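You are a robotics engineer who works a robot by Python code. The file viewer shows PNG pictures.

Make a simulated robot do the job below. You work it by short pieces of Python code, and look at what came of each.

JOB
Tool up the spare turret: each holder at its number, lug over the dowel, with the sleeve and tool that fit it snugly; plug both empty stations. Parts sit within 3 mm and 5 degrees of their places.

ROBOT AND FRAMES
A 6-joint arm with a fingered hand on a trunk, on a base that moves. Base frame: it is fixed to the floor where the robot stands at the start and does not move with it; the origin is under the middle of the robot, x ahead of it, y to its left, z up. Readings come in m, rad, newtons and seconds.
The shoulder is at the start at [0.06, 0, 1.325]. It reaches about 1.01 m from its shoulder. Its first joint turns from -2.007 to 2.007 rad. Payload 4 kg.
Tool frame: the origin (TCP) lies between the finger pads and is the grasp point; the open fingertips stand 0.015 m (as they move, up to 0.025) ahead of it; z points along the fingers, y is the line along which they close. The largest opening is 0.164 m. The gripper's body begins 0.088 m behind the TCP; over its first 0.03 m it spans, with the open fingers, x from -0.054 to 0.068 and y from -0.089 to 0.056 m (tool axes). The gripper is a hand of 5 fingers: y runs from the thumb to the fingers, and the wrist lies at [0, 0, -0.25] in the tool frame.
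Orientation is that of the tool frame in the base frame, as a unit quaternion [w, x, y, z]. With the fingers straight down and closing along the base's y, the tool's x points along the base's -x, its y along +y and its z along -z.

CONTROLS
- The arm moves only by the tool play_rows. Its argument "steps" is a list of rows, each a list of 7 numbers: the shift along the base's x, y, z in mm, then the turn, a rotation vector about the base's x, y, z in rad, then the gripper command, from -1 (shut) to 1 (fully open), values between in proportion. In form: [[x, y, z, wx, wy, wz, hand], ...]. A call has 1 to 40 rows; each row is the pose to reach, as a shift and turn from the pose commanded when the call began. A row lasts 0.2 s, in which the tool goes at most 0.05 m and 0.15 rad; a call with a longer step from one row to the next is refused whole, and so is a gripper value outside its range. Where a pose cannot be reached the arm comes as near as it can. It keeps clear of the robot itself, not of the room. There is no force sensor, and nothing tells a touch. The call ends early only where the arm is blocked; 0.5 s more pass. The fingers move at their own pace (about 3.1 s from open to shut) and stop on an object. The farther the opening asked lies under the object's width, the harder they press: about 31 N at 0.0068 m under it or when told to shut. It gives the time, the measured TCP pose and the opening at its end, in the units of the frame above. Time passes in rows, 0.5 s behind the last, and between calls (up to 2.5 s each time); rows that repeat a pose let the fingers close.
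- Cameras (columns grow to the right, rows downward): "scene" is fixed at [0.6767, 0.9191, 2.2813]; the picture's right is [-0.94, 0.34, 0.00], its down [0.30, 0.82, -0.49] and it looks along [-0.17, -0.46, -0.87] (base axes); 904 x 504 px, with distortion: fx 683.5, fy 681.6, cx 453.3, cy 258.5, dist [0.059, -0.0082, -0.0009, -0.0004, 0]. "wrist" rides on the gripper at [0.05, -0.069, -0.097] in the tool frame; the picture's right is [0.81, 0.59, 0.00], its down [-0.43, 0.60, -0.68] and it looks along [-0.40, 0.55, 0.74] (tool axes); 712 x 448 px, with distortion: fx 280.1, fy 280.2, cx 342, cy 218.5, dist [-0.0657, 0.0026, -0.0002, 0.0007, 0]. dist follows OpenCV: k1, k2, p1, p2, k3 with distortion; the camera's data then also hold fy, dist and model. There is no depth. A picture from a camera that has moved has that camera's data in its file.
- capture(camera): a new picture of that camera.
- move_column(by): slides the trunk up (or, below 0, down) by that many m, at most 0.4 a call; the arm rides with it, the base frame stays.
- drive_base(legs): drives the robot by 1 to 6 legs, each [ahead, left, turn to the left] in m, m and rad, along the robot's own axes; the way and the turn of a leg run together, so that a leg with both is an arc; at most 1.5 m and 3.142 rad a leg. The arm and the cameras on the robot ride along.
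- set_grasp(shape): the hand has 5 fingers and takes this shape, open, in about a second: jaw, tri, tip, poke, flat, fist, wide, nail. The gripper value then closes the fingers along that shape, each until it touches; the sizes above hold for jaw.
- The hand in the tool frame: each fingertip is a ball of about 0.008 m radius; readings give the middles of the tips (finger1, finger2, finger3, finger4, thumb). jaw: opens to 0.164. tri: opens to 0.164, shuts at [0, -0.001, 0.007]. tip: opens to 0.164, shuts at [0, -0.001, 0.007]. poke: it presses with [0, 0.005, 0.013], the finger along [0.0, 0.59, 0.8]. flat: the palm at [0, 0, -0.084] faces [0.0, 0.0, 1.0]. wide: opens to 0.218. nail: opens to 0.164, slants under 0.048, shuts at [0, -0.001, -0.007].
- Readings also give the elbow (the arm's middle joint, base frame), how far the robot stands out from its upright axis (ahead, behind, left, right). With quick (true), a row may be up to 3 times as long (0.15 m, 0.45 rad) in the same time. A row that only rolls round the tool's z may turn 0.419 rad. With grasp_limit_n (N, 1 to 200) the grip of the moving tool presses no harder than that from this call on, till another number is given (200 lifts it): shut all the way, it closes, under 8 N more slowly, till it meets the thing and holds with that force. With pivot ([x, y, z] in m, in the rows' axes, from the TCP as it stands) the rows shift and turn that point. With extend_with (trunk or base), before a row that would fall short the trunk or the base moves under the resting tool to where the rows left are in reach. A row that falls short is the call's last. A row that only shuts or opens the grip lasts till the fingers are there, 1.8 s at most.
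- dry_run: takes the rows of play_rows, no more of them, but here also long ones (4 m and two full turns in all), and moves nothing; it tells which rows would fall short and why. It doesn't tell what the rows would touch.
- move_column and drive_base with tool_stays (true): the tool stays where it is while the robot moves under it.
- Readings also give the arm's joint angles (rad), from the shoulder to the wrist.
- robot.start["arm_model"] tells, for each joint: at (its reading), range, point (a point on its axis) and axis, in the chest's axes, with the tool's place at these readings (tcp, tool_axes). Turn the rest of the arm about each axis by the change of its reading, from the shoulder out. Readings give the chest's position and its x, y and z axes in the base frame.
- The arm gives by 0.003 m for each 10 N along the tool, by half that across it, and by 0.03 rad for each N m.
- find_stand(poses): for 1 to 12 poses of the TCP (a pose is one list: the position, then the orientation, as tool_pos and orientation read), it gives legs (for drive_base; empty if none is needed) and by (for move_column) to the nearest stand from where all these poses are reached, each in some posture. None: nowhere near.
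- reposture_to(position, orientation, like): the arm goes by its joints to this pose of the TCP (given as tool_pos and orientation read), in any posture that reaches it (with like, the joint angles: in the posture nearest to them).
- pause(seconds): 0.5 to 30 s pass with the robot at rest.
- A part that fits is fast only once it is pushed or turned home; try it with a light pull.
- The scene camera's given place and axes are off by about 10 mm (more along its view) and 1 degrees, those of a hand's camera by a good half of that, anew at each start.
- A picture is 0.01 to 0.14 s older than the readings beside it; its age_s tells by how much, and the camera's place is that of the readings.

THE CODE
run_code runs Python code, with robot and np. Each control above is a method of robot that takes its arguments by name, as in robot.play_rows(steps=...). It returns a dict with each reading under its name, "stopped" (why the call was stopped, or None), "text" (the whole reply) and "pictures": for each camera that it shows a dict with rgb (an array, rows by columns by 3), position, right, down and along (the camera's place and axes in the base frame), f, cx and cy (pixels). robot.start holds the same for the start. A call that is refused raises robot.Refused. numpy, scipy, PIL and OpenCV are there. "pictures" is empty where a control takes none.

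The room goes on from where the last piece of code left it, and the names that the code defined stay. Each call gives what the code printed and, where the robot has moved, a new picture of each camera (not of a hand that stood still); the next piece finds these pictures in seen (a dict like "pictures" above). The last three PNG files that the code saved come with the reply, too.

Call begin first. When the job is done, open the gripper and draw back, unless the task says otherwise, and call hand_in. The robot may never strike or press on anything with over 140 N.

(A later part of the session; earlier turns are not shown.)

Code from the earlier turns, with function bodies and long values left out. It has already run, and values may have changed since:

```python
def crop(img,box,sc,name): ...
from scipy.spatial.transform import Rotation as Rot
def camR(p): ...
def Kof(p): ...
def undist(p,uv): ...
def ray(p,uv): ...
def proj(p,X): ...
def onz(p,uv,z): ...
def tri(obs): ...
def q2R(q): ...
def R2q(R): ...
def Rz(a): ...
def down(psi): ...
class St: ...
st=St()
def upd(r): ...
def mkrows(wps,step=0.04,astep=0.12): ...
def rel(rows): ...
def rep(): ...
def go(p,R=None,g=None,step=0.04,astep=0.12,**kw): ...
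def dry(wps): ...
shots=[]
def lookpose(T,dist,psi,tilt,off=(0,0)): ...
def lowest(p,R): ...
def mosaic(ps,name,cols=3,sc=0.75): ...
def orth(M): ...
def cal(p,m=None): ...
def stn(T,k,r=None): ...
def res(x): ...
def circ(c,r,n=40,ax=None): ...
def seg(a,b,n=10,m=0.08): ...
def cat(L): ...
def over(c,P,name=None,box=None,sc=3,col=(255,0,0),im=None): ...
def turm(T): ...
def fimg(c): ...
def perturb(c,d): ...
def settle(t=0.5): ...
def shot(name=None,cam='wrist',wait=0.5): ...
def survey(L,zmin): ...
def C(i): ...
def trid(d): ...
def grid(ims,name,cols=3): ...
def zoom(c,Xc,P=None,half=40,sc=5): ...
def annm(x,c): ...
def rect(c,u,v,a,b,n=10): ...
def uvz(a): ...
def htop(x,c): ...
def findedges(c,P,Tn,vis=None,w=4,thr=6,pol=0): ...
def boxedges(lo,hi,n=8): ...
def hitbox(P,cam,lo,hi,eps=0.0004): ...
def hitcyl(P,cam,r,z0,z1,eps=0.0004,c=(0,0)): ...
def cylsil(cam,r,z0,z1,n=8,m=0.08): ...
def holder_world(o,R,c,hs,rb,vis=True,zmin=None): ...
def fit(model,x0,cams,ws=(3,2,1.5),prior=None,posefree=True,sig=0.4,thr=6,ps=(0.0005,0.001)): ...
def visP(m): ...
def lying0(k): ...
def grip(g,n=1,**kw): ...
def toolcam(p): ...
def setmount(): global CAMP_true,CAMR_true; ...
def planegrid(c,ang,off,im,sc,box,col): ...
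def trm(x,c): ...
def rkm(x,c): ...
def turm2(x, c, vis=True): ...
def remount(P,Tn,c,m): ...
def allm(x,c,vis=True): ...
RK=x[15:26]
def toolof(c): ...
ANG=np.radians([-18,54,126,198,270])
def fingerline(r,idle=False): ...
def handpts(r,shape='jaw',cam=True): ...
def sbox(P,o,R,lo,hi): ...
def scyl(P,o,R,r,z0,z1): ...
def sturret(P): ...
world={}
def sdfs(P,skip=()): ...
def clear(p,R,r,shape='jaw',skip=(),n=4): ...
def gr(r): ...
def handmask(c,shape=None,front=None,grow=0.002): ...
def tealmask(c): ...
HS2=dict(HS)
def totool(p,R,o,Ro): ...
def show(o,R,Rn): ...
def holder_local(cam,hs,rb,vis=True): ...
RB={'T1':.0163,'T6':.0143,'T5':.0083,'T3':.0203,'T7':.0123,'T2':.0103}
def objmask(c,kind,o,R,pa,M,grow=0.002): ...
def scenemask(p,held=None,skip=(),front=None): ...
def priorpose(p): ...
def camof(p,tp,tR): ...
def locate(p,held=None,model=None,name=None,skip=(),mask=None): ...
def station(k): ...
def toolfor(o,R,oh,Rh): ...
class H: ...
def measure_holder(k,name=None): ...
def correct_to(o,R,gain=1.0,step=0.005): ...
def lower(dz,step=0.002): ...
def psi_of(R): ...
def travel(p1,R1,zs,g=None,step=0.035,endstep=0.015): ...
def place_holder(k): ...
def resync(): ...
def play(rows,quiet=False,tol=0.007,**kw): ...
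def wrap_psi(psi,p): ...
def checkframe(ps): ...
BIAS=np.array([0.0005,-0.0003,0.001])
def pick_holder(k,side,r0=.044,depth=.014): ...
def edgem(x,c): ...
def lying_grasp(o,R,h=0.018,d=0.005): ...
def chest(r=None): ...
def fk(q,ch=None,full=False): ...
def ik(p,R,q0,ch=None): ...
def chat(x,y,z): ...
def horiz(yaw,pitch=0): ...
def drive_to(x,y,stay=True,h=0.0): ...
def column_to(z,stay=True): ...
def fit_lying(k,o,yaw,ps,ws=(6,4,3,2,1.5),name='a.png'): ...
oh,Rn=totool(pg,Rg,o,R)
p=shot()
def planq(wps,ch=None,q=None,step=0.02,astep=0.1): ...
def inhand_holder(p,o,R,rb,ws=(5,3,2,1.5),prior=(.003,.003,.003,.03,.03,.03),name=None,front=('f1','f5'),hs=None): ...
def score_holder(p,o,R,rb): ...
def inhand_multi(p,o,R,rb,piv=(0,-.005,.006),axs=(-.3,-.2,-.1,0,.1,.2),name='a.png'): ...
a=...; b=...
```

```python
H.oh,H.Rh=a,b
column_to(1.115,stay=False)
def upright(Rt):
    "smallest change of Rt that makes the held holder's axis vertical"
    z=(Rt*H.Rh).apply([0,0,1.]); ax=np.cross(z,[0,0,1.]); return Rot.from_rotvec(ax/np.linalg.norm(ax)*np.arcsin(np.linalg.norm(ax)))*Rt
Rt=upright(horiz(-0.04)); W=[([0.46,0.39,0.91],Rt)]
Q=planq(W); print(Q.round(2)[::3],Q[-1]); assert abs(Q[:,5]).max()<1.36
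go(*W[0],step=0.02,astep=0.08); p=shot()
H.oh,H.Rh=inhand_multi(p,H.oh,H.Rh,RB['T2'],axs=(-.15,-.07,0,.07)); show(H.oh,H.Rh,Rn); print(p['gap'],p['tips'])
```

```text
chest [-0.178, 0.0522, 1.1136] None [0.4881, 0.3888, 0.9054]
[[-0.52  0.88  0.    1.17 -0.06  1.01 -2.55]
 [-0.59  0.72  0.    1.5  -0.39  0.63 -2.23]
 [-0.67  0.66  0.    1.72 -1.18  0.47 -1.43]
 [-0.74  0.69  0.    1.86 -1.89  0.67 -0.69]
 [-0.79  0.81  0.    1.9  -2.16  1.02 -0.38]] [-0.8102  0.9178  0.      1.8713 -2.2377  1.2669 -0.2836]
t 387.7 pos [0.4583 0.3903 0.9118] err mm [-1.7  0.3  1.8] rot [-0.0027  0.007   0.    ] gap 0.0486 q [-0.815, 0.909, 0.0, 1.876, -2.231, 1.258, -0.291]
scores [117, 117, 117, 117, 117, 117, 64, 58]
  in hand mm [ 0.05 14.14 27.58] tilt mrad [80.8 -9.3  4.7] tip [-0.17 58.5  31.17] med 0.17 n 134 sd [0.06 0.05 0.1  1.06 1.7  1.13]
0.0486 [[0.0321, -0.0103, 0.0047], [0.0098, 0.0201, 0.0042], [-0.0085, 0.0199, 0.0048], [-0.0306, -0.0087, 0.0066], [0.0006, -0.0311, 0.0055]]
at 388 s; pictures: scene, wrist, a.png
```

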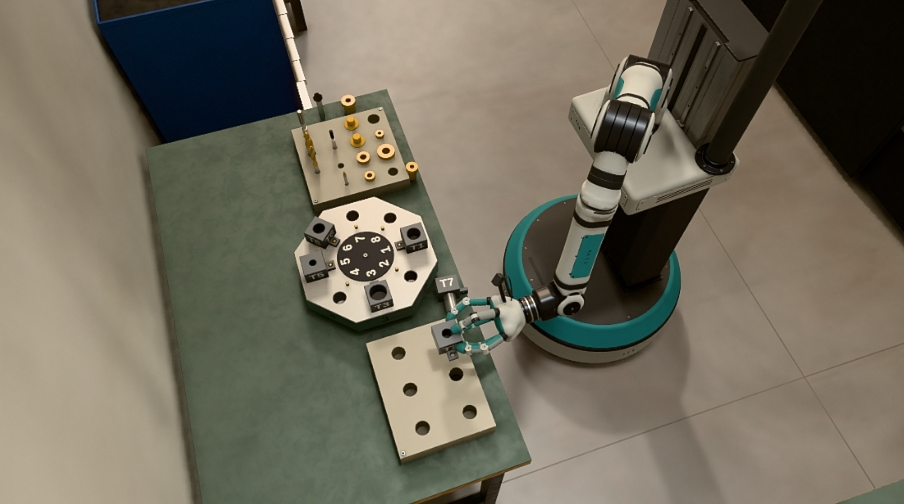

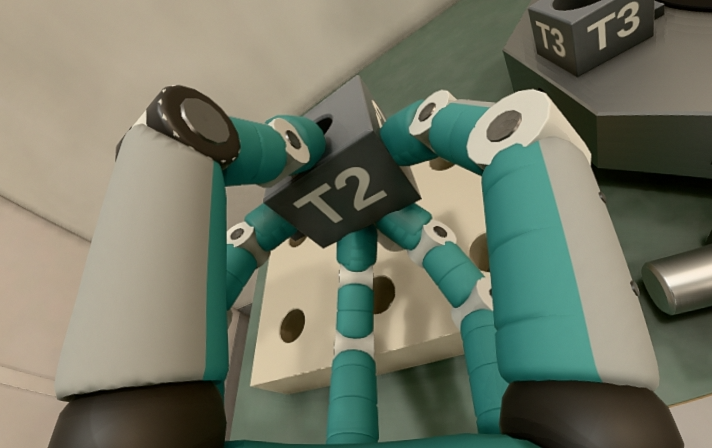

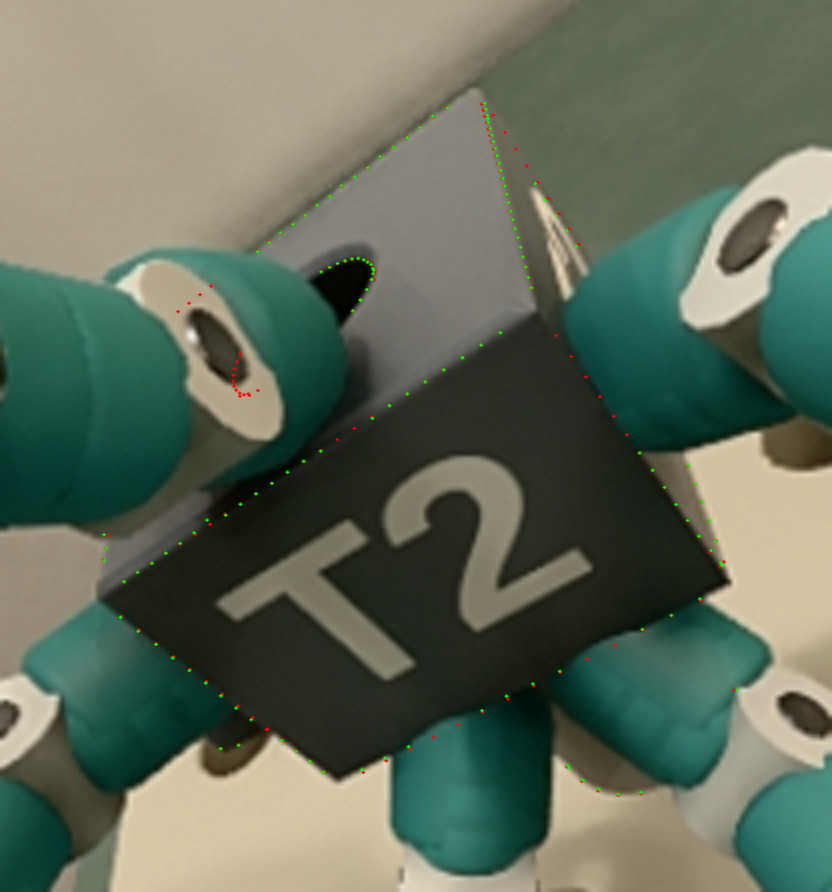

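```python
Rt=upright(st.R)
def standpose(xy,h,Rt): return np.r_[xy,0.8+.0445+h]-Rt.apply(H.oh)
for x in(.465,.475,.485): print(x,clear(standpose([x,.393],0,Rt),Rt,.040))
def rackm(c):
    u,v=uvz(RK[3]); L=[rect(RK[:3],u,v,RK[4],RK[5],40)]+[circ(RK[:3]+u*a+v*b,0.016,24) for a in(-.0648,.045) for b in(-.0918,0,.0918)]
    return cat(L)
XY=np.array([0.472,0.393])
column_to(1.04,stay=True)
go(standpose(XY,.012,Rt)-BIAS,Rt,step=0.008)
def meas_stand(k,name=None):
    p=shot(); H.oh,H.Rh=inhand_holder(p,H.oh,H.Rh,RB[k],ws=(3,2,1.5),name=name)
    tp,tR=locate(p,('holder',H.oh,H.Rh,None),model=rackm,name='b.png' if name else None); H.o,H.R,H.tp=tp+tR.apply(H.oh),tR*H.Rh,tp
    print('  in hand',(H.oh*1000).round(1),'tip',((H.o+H.R.apply([0,0,-.0445]))*1000).round(1),'axis',H.R.apply([0,0,1.]).round(4),'gap',p['gap'])
meas_stand('T2','a.png')
```

```text
0.465 [(13.4, 'rack', 'f3'), (51.8, 'table', 'f3'), (72.8, 'T7', 'f2'), (129.0, 'turret', 'f1t')]
0.475 [(10.3, 'rack', 'f3'), (51.8, 'table', 'f3'), (70.7, 'T7', 'f2'), (122.7, 'turret', 'f1t')]
0.485 [(7.8, 'rack', 'f3'), (51.8, 'table', 'f3'), (69.6, 'T7', 'f2'), (116.4, 'turret', 'f1t')]
chest [-0.1796, 0.052, 1.0419] None [0.459, 0.3904, 0.9119]
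t 392.1 pos [0.4454 0.3941 0.874 ] err mm [ 0.2 -0.4  2.2] rot [-0.0045 -0.0007  0.0019] gap 0.0486 q [-0.841, 0.822, 0.0, 1.93, -2.201, 1.255, -0.318]
  located: vs prior [0.88 0.5  0.01] vs cmd [1.21 0.46 1.24] rot vs cmd [-2.7 -2.5  1.5] n 74 med 0.2
  in hand [ 0.1 14.1 27.4] tip [472.7 393.7 812.4] axis [-0.0022  0.0014  1.    ] gap 0.0486
at 393 s; pictures: scene, wrist, a.png, b.png
```

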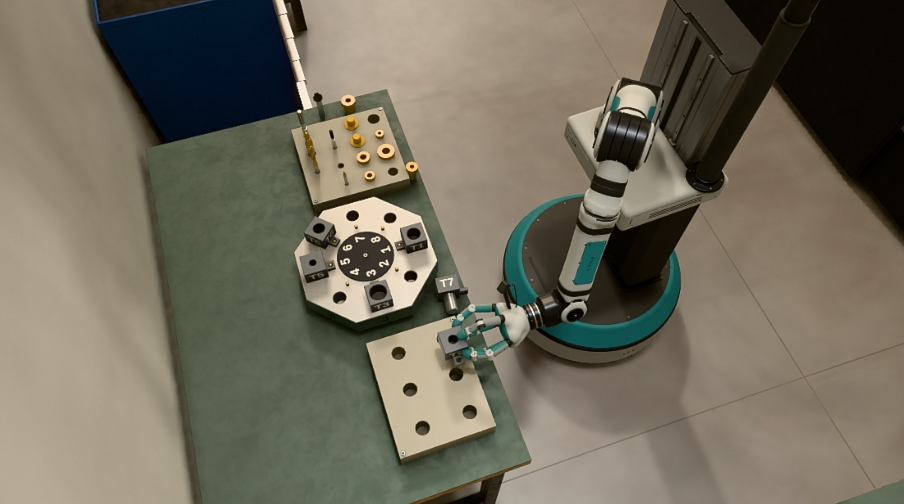

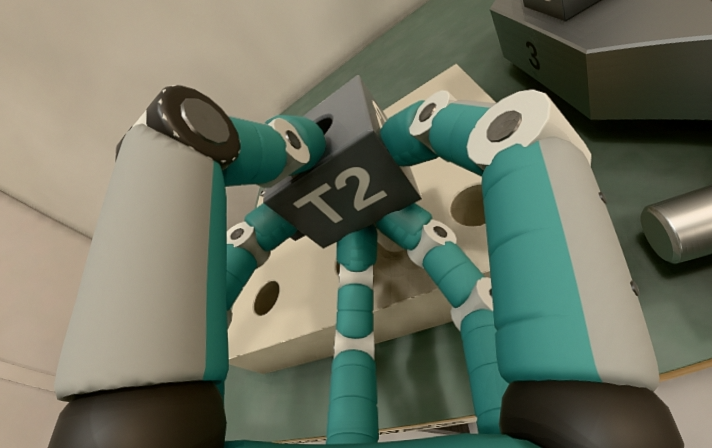

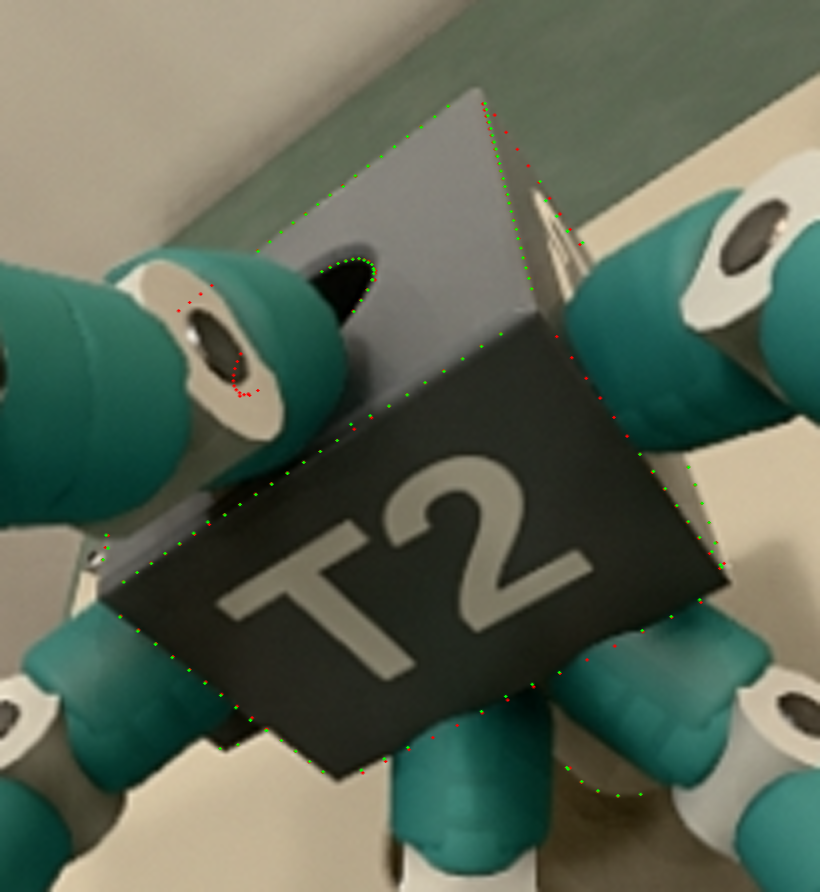

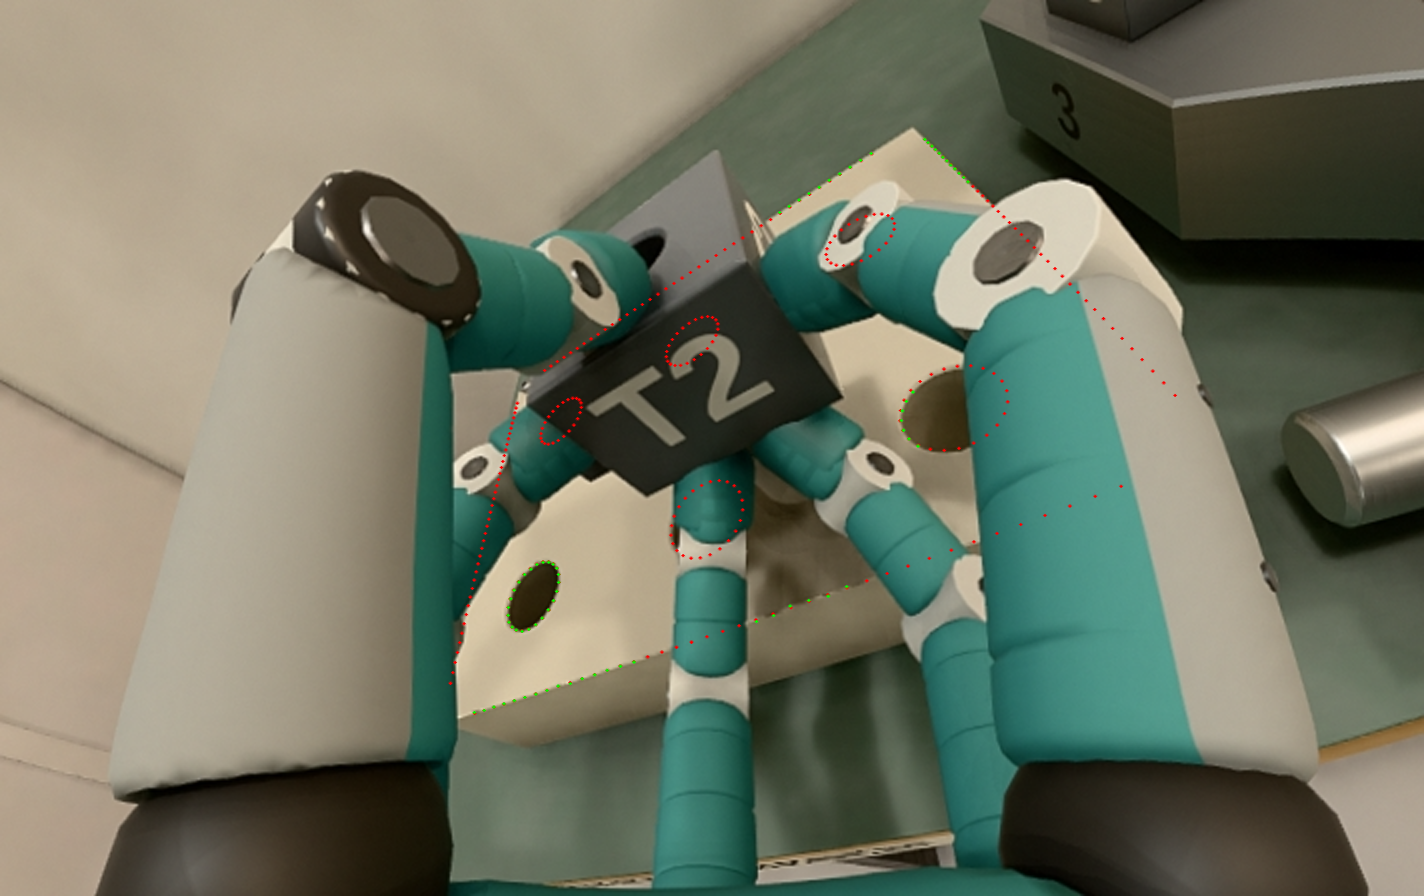

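```python
lower(0.009,0.002); meas_stand('T2')
lower(H.o[2]-.0445-0.8+0.0005,0.001); meas_stand('T2')
grip(-1,2,grasp_limit_n=8); meas_stand('T2'); print(st.last['fingertips'])
grip(gr(.042),2); meas_stand('T2','a.png'); print(st.last['fingertips'])
```

```text
located: vs prior [ 1.04 -0.13  0.63] vs cmd [0.86 0.54 2.25] rot vs cmd [-3.9 -1.8  1.4] n 74 med 0.19
  in hand [ 0.1 14.1 27.4] tip [472.3 393.6 804.4] axis [-0.0015  0.0033  1.    ] gap 0.0486
  located: vs prior [1.57 0.22 0.59] vs cmd [0.77 0.4  2.53] rot vs cmd [-3.8 -1.3  1.6] n 77 med 0.19
  in hand [ 0.1 14.1 27.4] tip [472.2 393.6 799.8] axis [-0.0003  0.0019  1.    ] gap 0.0481
  located: vs prior [1.41 0.09 1.38] vs cmd [0.92 0.62 2.73] rot vs cmd [-3.6 -5.9  1.1] n 82 med 0.28
  in hand [ 0.1 15.1 27.5] tip [471.2 393.8 799.1] axis [0.026  0.0007 0.9997] gap 0.048
[[0.0329, -0.0094, 0.006], [0.011, 0.0213, 0.0049], [-0.0132, 0.0209, 0.0066], [-0.0319, -0.0102, 0.006], [-0.0001, -0.0322, 0.0059]]
  located: vs prior [1.23 0.35 0.74] vs cmd [0.67 0.71 2.71] rot vs cmd [-2.   3.9  3.4] n 80 med 0.31
  in hand [ 0.8 14.7 26.9] tip [471.4 393.4 799.3] axis [-0.0005 -0.0027  1.    ] gap 0.0688
[[0.0404, -0.0129, 0.0068], [0.0241, 0.0336, 0.007], [-0.0245, 0.0344, 0.0055], [-0.0395, -0.0121, 0.0059], [0.0004, -0.0418, 0.0053]]
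at 399 s; pictures: scene, wrist, a.png, b.png
```

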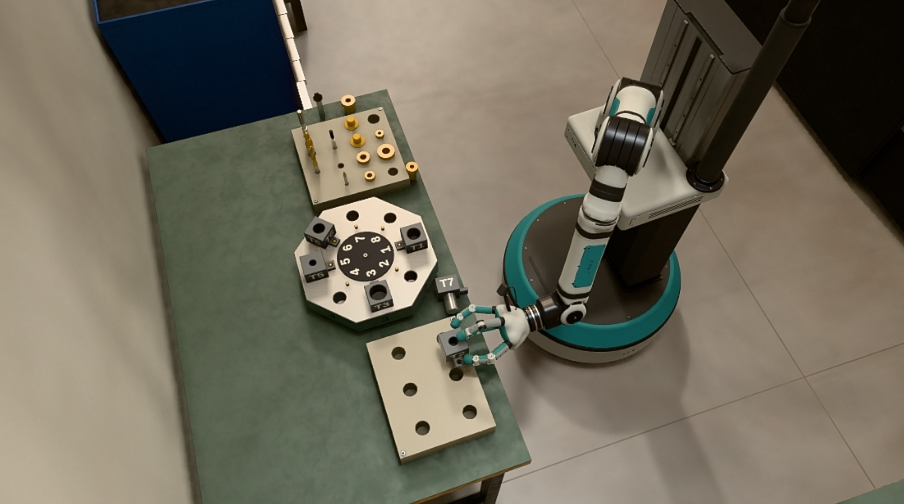

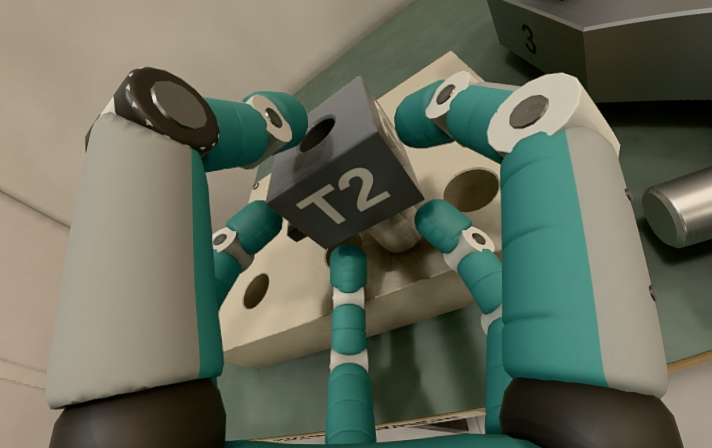

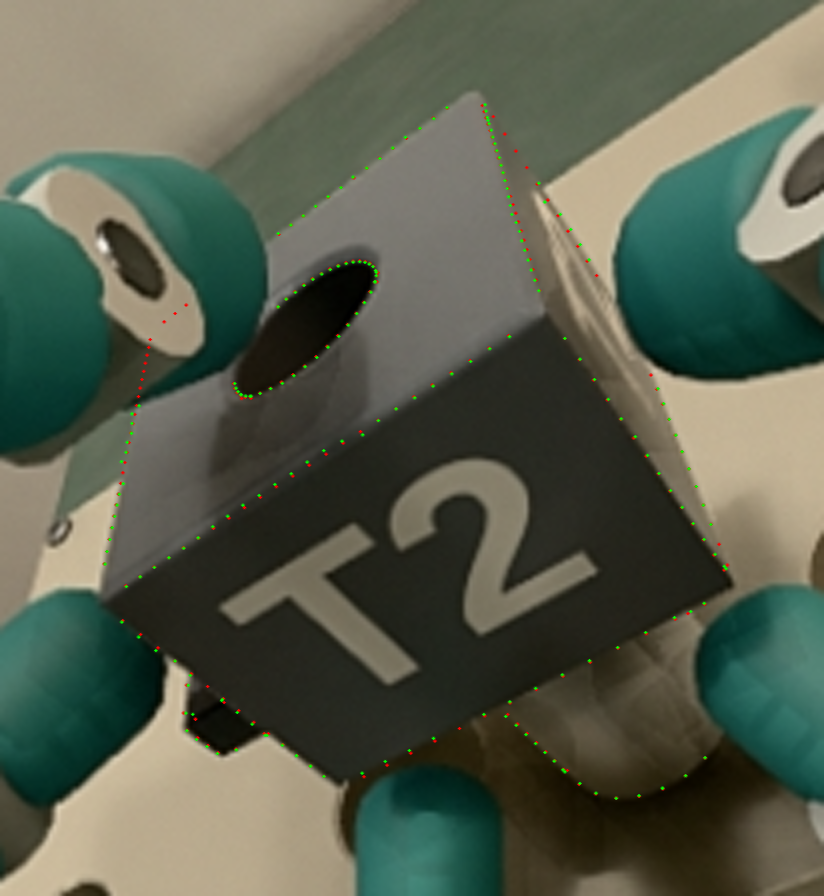

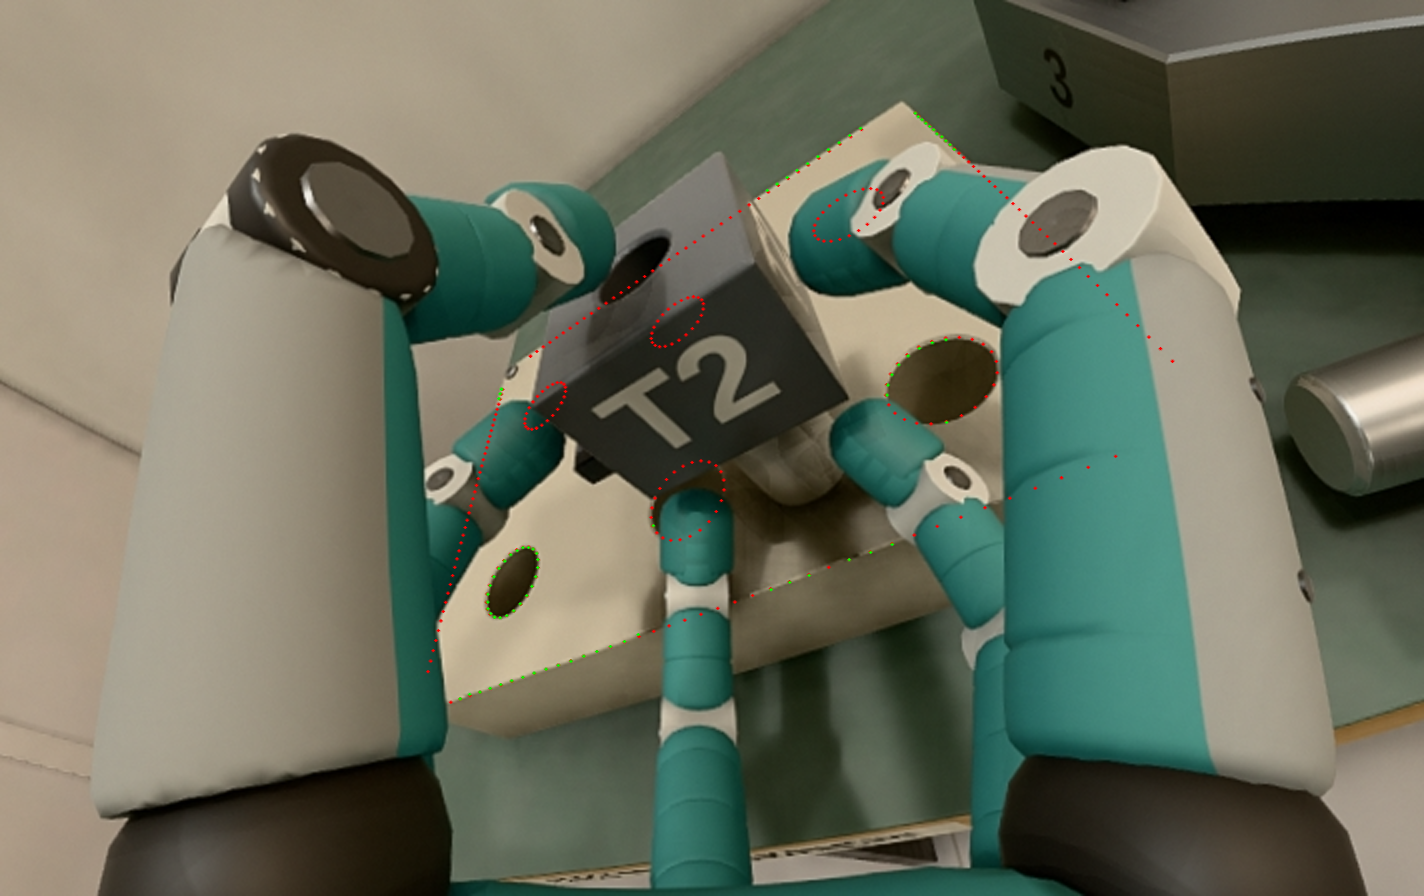

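```python
def leave_stand(k):
    xh=H.R.apply([1,0,0]); world[k]=('holder',np.r_[H.o[:2],0.8445],Rz(np.arctan2(xh[1],xh[0])),None)
    zt=st.R.apply([0,0,1.])*[1,1,0]
    go(st.p-zt*0.04,st.R,step=0.006,quiet=True)
    column_to(st.last['chest position'][2]+0.16,stay=False)
    W=[([0.45,0.39,1.02],down(1.0))]; Q=planq(W); assert abs(Q[:,5]).max()<1.36,Q
    go(*W[0],step=0.03); column_to(1.257)
leave_stand('T2'); print(world['T2'])
```

```text
chest [-0.1795, 0.0528, 1.1984] None [0.4057, 0.3971, 1.0201]
t 408.2 pos [0.4501 0.3894 1.0216] err mm [ 0.1 -0.6  1.6] rot [-0.0027  0.0008 -0.0011] gap 0.0688 q [-0.538, 0.806, 0.0, 1.216, -0.002, 1.119, -2.032]
chest [-0.1797, 0.051, 1.2556] None [0.4498, 0.389, 1.0212]
('holder', array([0.4714, 0.3933, 0.8445]), Rotation.from_matrix(array([[ 0.0207, -0.9998,  0.    ],
                            [ 0.9998,  0.0207,  0.    ],
                            [ 0.    ,  0.    ,  1.    ]])), None)
at 410 s; pictures: scene, wrist
```

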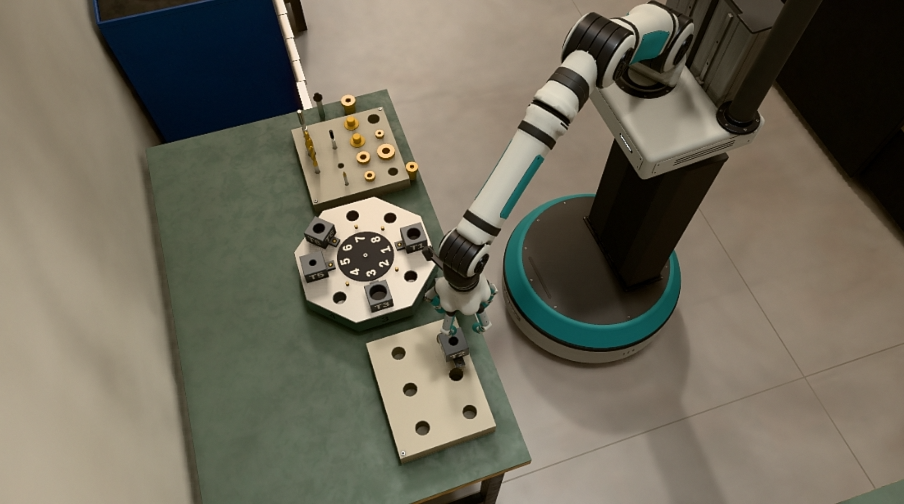

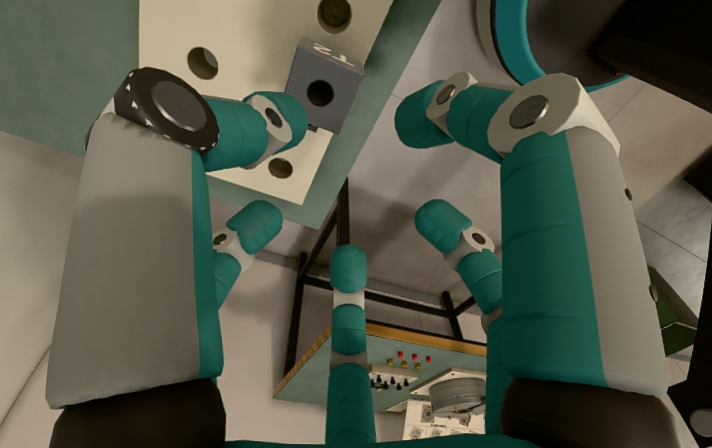

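```python
BIAS=np.array([0.0003,0.0,0.0015]); pick_holder('T2',np.pi,r0=0.046)
```

```text
T2 clear [(6.0, 'T2', 'f5t'), (65.0, 'rack', 'f2t'), (106.5, 'T7', 'f5t'), (110.2, 'turret', 'f5')] psi -0.020685308833166882
  in hand mm [-0.06 -5.43 75.45] tilt mrad [-4.7 -4.7  3.5] tip [ -0.27  -5.21 119.95] med 0.15 n 168 sd [0.06 0.09 0.11 1.85 1.76 1.2 ]
  in hand mm [-0.48 -5.48 35.1 ] tilt mrad [-6.8 -1.4  4.1] tip [-0.54 -5.17 79.6 ] med 0.15 n 194 sd [0.04 0.06 0.06 1.39 1.2  0.88]
0.0578 [[0.0326, -0.0104, 0.0075], [0.0192, 0.0269, 0.0071], [-0.0181, 0.0264, 0.0069], [-0.0345, -0.011, 0.0059], [0.0005, -0.0412, 0.0068]]
  in hand mm [-0.2  -6.8  34.36] tilt mrad [-15.9   4.8   3.2] tip [ 0.01 -6.1  78.86] med 0.21 n 155 sd [0.06 0.08 0.07 1.59 1.66 1.41]
at 421 s; pictures: scene, wrist, a.png
```

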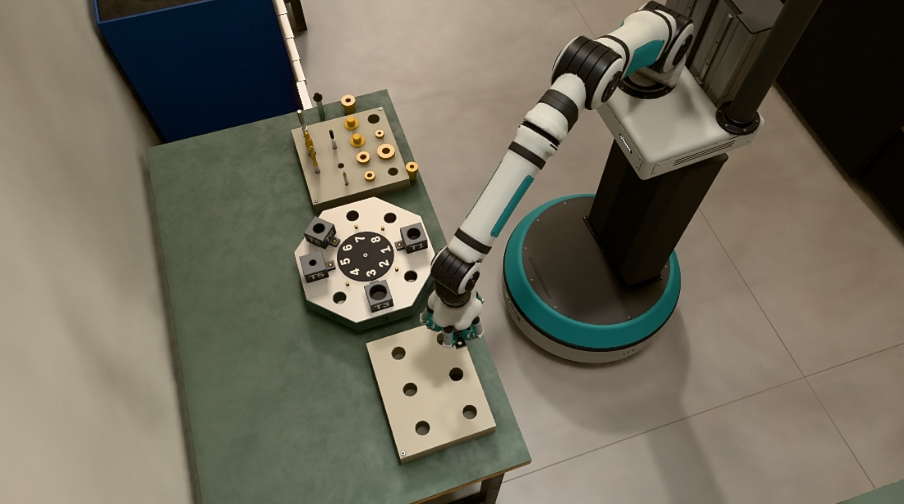

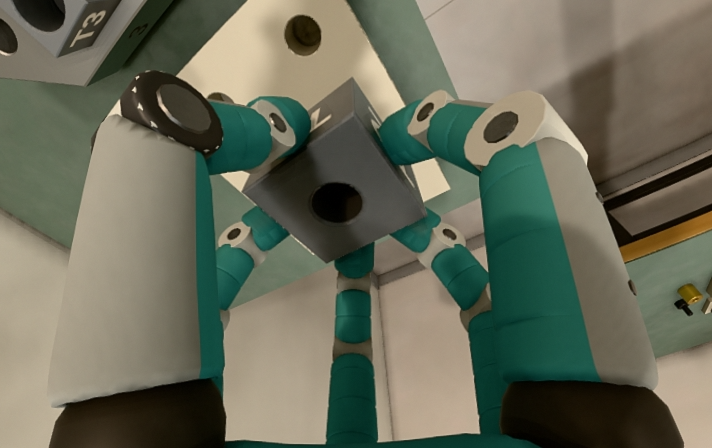

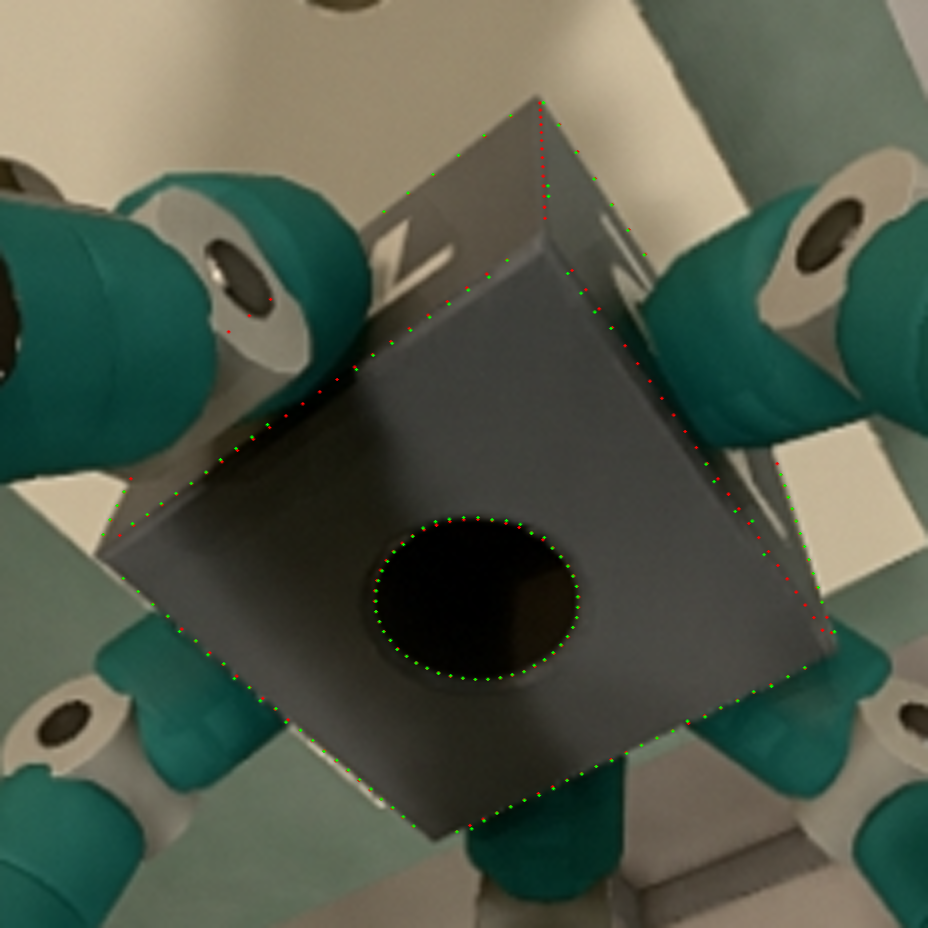

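```python
place_holder('T2')
```

```text
clear [(14.2, 'T3', 'f2'), (15.6, 'T1', 'f3'), (17.8, 'dowel', 'f3t'), (18.6, 'turret', 'f2t')]
  located: vs prior [ 0.18 -0.26 -0.43] vs cmd [-0.53  1.31  0.77] rot vs cmd [-6.1 -0.3  4.8] n 64 med 0.28
  in hand [-0.26 -7.4  34.58] | body err [-1.3   1.47 55.53] tip err [-1.56  1.49 11.03] rot err [ 0.5  5.8 18. ] gap 0.057
  located: vs prior [-0.46 -0.41 -0.15] vs cmd [-1.46  2.33  1.33] rot vs cmd [-3.5  3.3  0.3] n 63 med 0.44
  in hand [-0.27 -7.44 34.66] | body err [-1.27  1.47 49.01] tip err [-1.48  1.67  4.51] rot err [ 4.4  4.6 -0.8] gap 0.0572
  located: vs prior [-0.74  0.59  0.24] vs cmd [-1.82  2.23  1.91] rot vs cmd [-1.5  6.   0.9] n 64 med 0.42
  in hand [-0.19 -7.56 34.59] | body err [-0.95  0.65 48.19] tip err [-1.13  0.83  3.69] rot err [4.1 4.1 0.5] gap 0.0572
  located: vs prior [-0.35  0.38  0.26] vs cmd [-1.56  2.63  1.96] rot vs cmd [0.6 8.9 0.8] n 65 med 0.4
  in hand [-0.2  -7.54 34.62] | body err [-0.18  0.69 47.54] tip err [-0.39  0.87  3.04] rot err [4.1 4.6 0.8] gap 0.0572
  located: vs prior [ 1.02  0.02 -0.2 ] vs cmd [-0.84  1.12  0.66] rot vs cmd [-0.7  1.3  1.8] n 58 med 0.22
  in hand [-0.25 -7.93 34.77] | body err [ 0.65 -1.06 36.01] tip err [ 0.81 -0.94 -8.49] rot err [ 2.7 -3.7 -2.2] gap 0.0577
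  located: vs prior [-0.51  0.38  0.63] vs cmd [-0.92  1.51  0.54] rot vs cmd [-1.   2.5  0.4] n 58 med 0.18
  in hand [-0.48 -7.91 34.74] | body err [ 0.39 -0.84 15.92] tip err [  0.25  -0.81 -28.58] rot err [ 0.7  3.1 -5.5] gap 0.0582
  located: vs prior [-0.6  -0.34 -0.35] vs cmd [-0.97  1.31  1.13] rot vs cmd [-1.1  1.5  1.9] n 58 med 0.36
  in hand [-0.46 -7.95 34.66] | body err [ 0.34 -1.01  5.66] tip err [  0.21  -0.99 -38.84] rot err [ 0.6  2.9 -4.6] gap 0.0582
  located: vs prior [-0.37  0.47  0.07] vs cmd [-1.55  2.73  2.17] rot vs cmd [-0.5  0.5  2.4] n 49 med 0.25
  in hand [-0.32 -8.02 34.58] | body err [-0.15  0.57  0.61] tip err [ -0.09   0.72 -43.88] rot err [ 3.4 -1.5 -4.8] gap 0.0582
  located: vs prior [0.07 0.74 0.58] vs cmd [-2.26  2.8   1.66] rot vs cmd [-0.1  4.5  1.8] n 45 med 0.2
  in hand [-0.15 -7.83 34.06] | body err [-0.74  0.63  0.65] tip err [ -0.88   0.57 -43.85] rot err [-1.3  3.2 -6.7] gap 0.0697
t 442.0 pos [0.5039 0.1699 0.9101] err mm [-0.4  1.8  1.1] rot [-0.0002  0.003  -0.0004] gap 0.0716 q [-0.188, 0.997, 0.0, 1.346, 0.005, 0.801, 1.023]
at 442 s; pictures: scene, wrist
```

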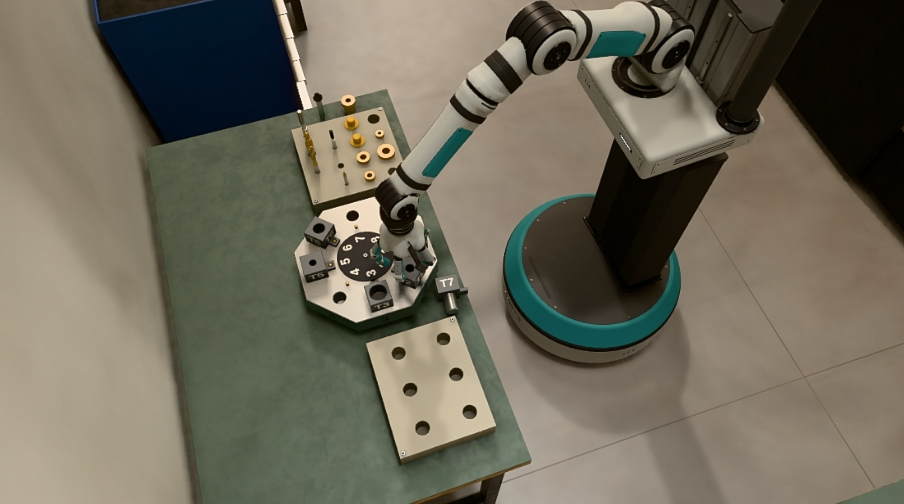

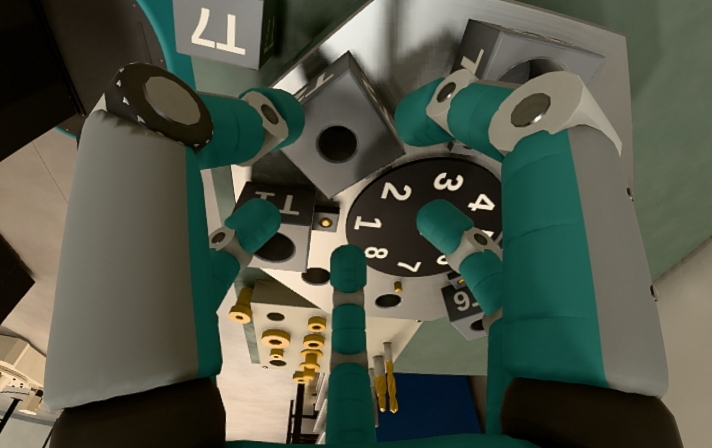

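```python
o,R=world['T7'][1:3]; u=-R.apply([1,0,0])*[1,1,0]; v=-R.apply([0,0,1])*[1,1,0]; u/=np.linalg.norm(u); v/=np.linalg.norm(v)
ctr=o-v*0.021; RP=0.072
Rp=down(np.arctan2(u[1],u[0])-np.pi+ANG[2]); tipl=np.array([RP*np.cos(ANG[2]),RP*np.sin(ANG[2]),.007])
tip0=np.r_[(ctr+u*0.038+v*0.005)[:2],0.773]; pp=tip0-Rp.apply(tipl); print(pp,clear(pp,Rp,RP,n=6))
travel(pp+[0,0,.12],Rp,0.95,gr(RP)); p=shot(wait=1)
o,R=fit_lying('T7',o,np.arctan2(-v[1],-v[0]),[p],name='b.png')
c=toolcam(p); box=(150,0,712,448); im=over(c,np.array(p['tips']),box=box,sc=2.6,col=(255,0,255)); planegrid(c,ANG[1],0.0,im,2.6,box,(255,255,0))
L=fingerline(RP); over(c,np.c_[L[:,0]*np.cos(ANG[1]),L[:,0]*np.sin(ANG[1]),L[:,1]],'a.png',box=box,sc=2.6,im=im); print(L,p['tips'])
```

```text
[0.385  0.2254 0.78  ] [(-0.6, 'T7', 'f2t'), (2.9, 'turret', 'f3'), (3.4, 'rack', 'f2'), (14.5, 'table', 'f2t'), (14.8, 'T2', 'f3'), (35.7, 'T1', 'f4')]
T7 [ 0.4202  0.2371  0.7783 -1.72  ] 0.3160620116228898 191
[[ 0.072   0.007 ]
 [ 0.0778 -0.0128]
 [ 0.0776 -0.0444]
 [ 0.048  -0.092 ]] [[0.0678, -0.0223, 0.0073], [0.042, 0.0586, 0.007], [-0.0423, 0.0578, 0.007], [-0.0683, -0.0229, 0.0075], [-0.0001, -0.0729, 0.0074]]
at 447 s; pictures: scene, wrist, b.png, a.png
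```

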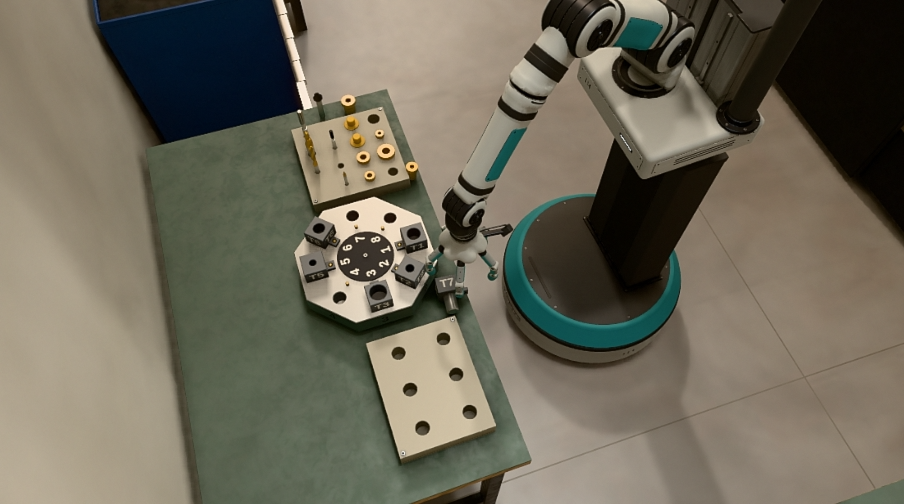

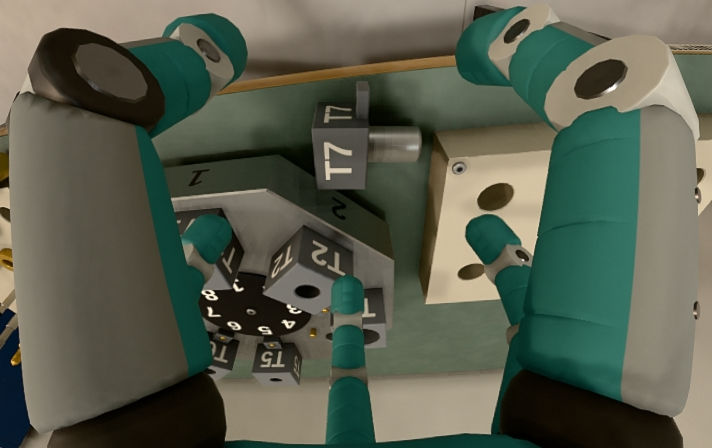

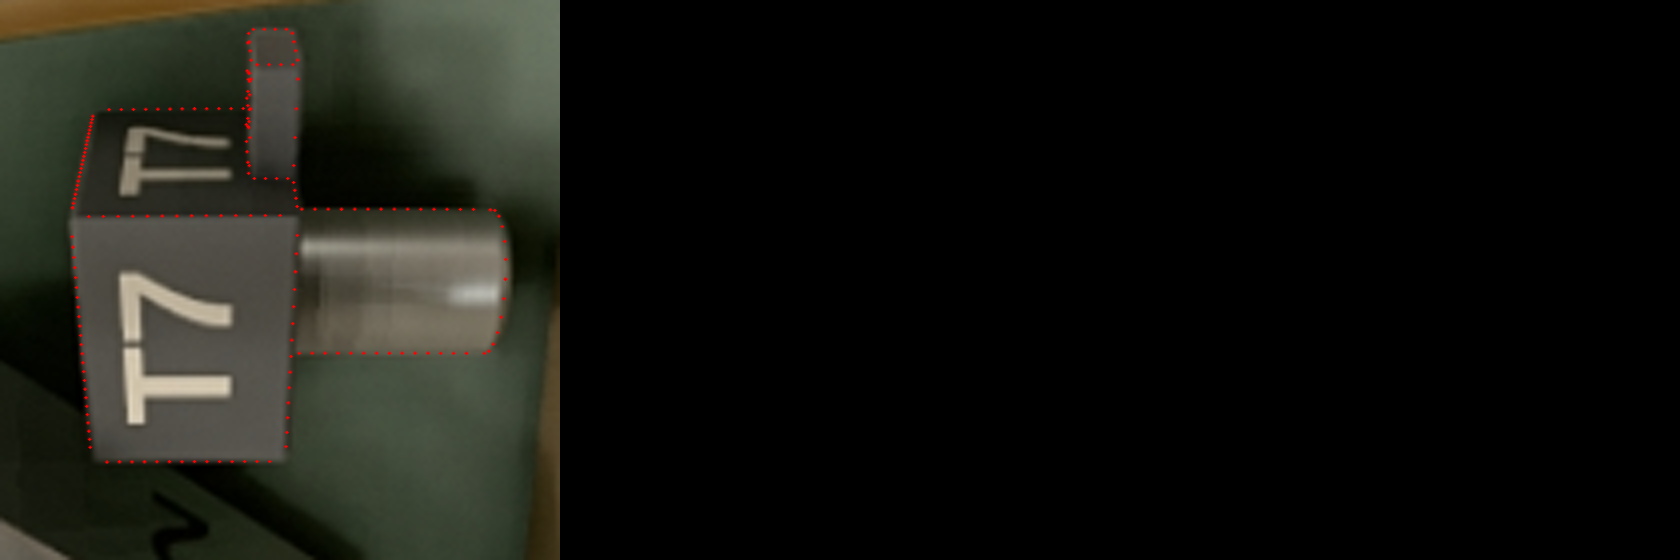

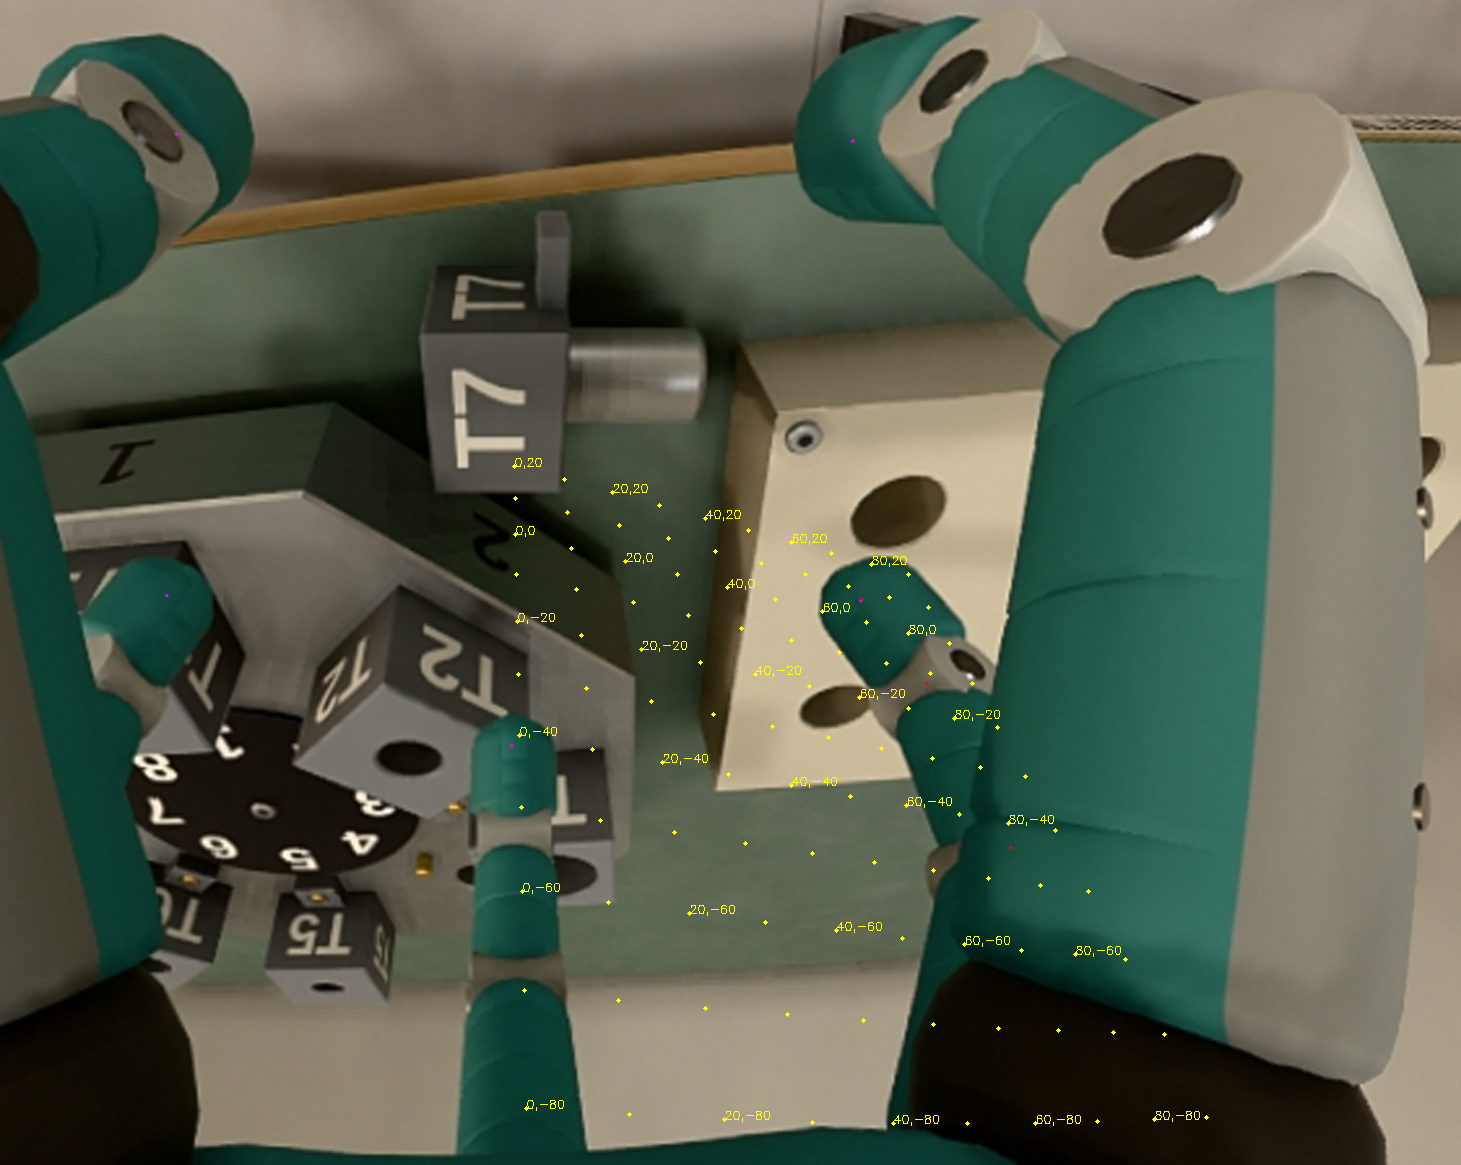

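```python
u=-R.apply([1,0,0]); v=-R.apply([0,0,1]); ctr=o-v*0.021
for dyaw in(0,.1,.2,.3,.4):
  for RP in(.072,.076):
    Rp=down(np.arctan2(u[1],u[0])-np.pi+ANG[2]+dyaw); tipl=np.array([RP*np.cos(ANG[2]),RP*np.sin(ANG[2]),.007])
    tip0=np.r_[(ctr+u*0.038+v*0.007)[:2],0.773]; pp=tip0-Rp.apply(tipl)
    P,Rr,lab=handpts(RP); d=sdfs(Rp.apply(P)+pp)['T7']-Rr
    print(dyaw,RP,clear(pp,Rp,RP,n=4),'f3',(d[[i for i,l in enumerate(lab) if l[:2]=='f3'][:9]]*1000).round(1),'f2',(d[[i for i,l in enumerate(lab) if l[:2]=='f2']].min()*1000).round(1))
```

```text
0 0.072 [(1.5, 'T7', 'f2t'), (2.9, 'rack', 'f2'), (5.5, 'turret', 'f3'), (14.5, 'table', 'f2t')] f3 [ 3.   4.2  5.4  6.6  7.8  7.6  7.3  8.3 11.2] f2 1.5
0 0.076 [(3.0, 'T7', 'f3t'), (5.4, 'rack', 'f2'), (7.2, 'turret', 'f3'), (14.5, 'table', 'f2t')] f3 [3.  3.9 4.9 5.8 6.7 6.1 5.6 6.6 9.8] f2 5.3
0.1 0.072 [(-2.2, 'T7', 'f2t'), (5.9, 'turret', 'f3'), (11.6, 'rack', 'f2'), (14.5, 'table', 'f2t')] f3 [ 3.   4.2  5.4  6.6  7.8  7.5  7.3  8.3 11.2] f2 -2.2
0.1 0.076 [(2.5, 'T7', 'f2t'), (7.5, 'turret', 'f3'), (13.9, 'rack', 'f2'), (14.5, 'table', 'f2t')] f3 [3.  3.9 4.9 5.8 6.7 6.1 5.6 6.6 9.8] f2 2.5
0.2 0.072 [(-1.1, 'turret', 'f4'), (1.0, 'T7', 'f2'), (14.5, 'table', 'f2t'), (18.2, 'T2', 'f3')] f3 [ 3.   4.2  5.3  6.5  7.7  7.4  7.2  8.2 11.1] f2 1.0
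0.2 0.076 [(2.4, 'turret', 'f4'), (3.0, 'T7', 'f3t'), (14.5, 'table', 'f2t'), (20.0, 'T2', 'f3')] f3 [3.  3.9 4.8 5.7 6.6 6.1 5.5 6.5 9.7] f2 4.7
0.3 0.072 [(-9.1, 'turret', 'f4'), (3.0, 'T7', 'f3t'), (13.1, 'T1', 'f4'), (14.5, 'table', 'f2t')] f3 [ 3.   4.1  5.3  6.4  7.5  7.3  7.1  8.1 11. ] f2 6.5
0.3 0.076 [(-5.8, 'turret', 'f4'), (3.0, 'T7', 'f3t'), (13.6, 'T1', 'f4'), (14.5, 'table', 'f2t')] f3 [3.  3.9 4.8 5.6 6.5 6.  5.4 6.4 9.7] f2 10.3
0.4 0.072 [(-17.3, 'turret', 'f4'), (3.0, 'T7', 'f3t'), (7.1, 'T1', 'f4'), (14.5, 'table', 'f2t')] f3 [ 3.   4.1  5.2  6.3  7.3  7.1  6.9  7.9 10.8] f2 11.4
0.4 0.076 [(-14.4, 'turret', 'f4'), (3.0, 'T7', 'f3t'), (6.1, 'T1', 'f4'), (14.5, 'table', 'f2t')] f3 [3.  3.8 4.7 5.5 6.4 5.8 5.3 6.3 9.6] f2 15.4
at 447 s; pictures: none, as the robot has not moved
```

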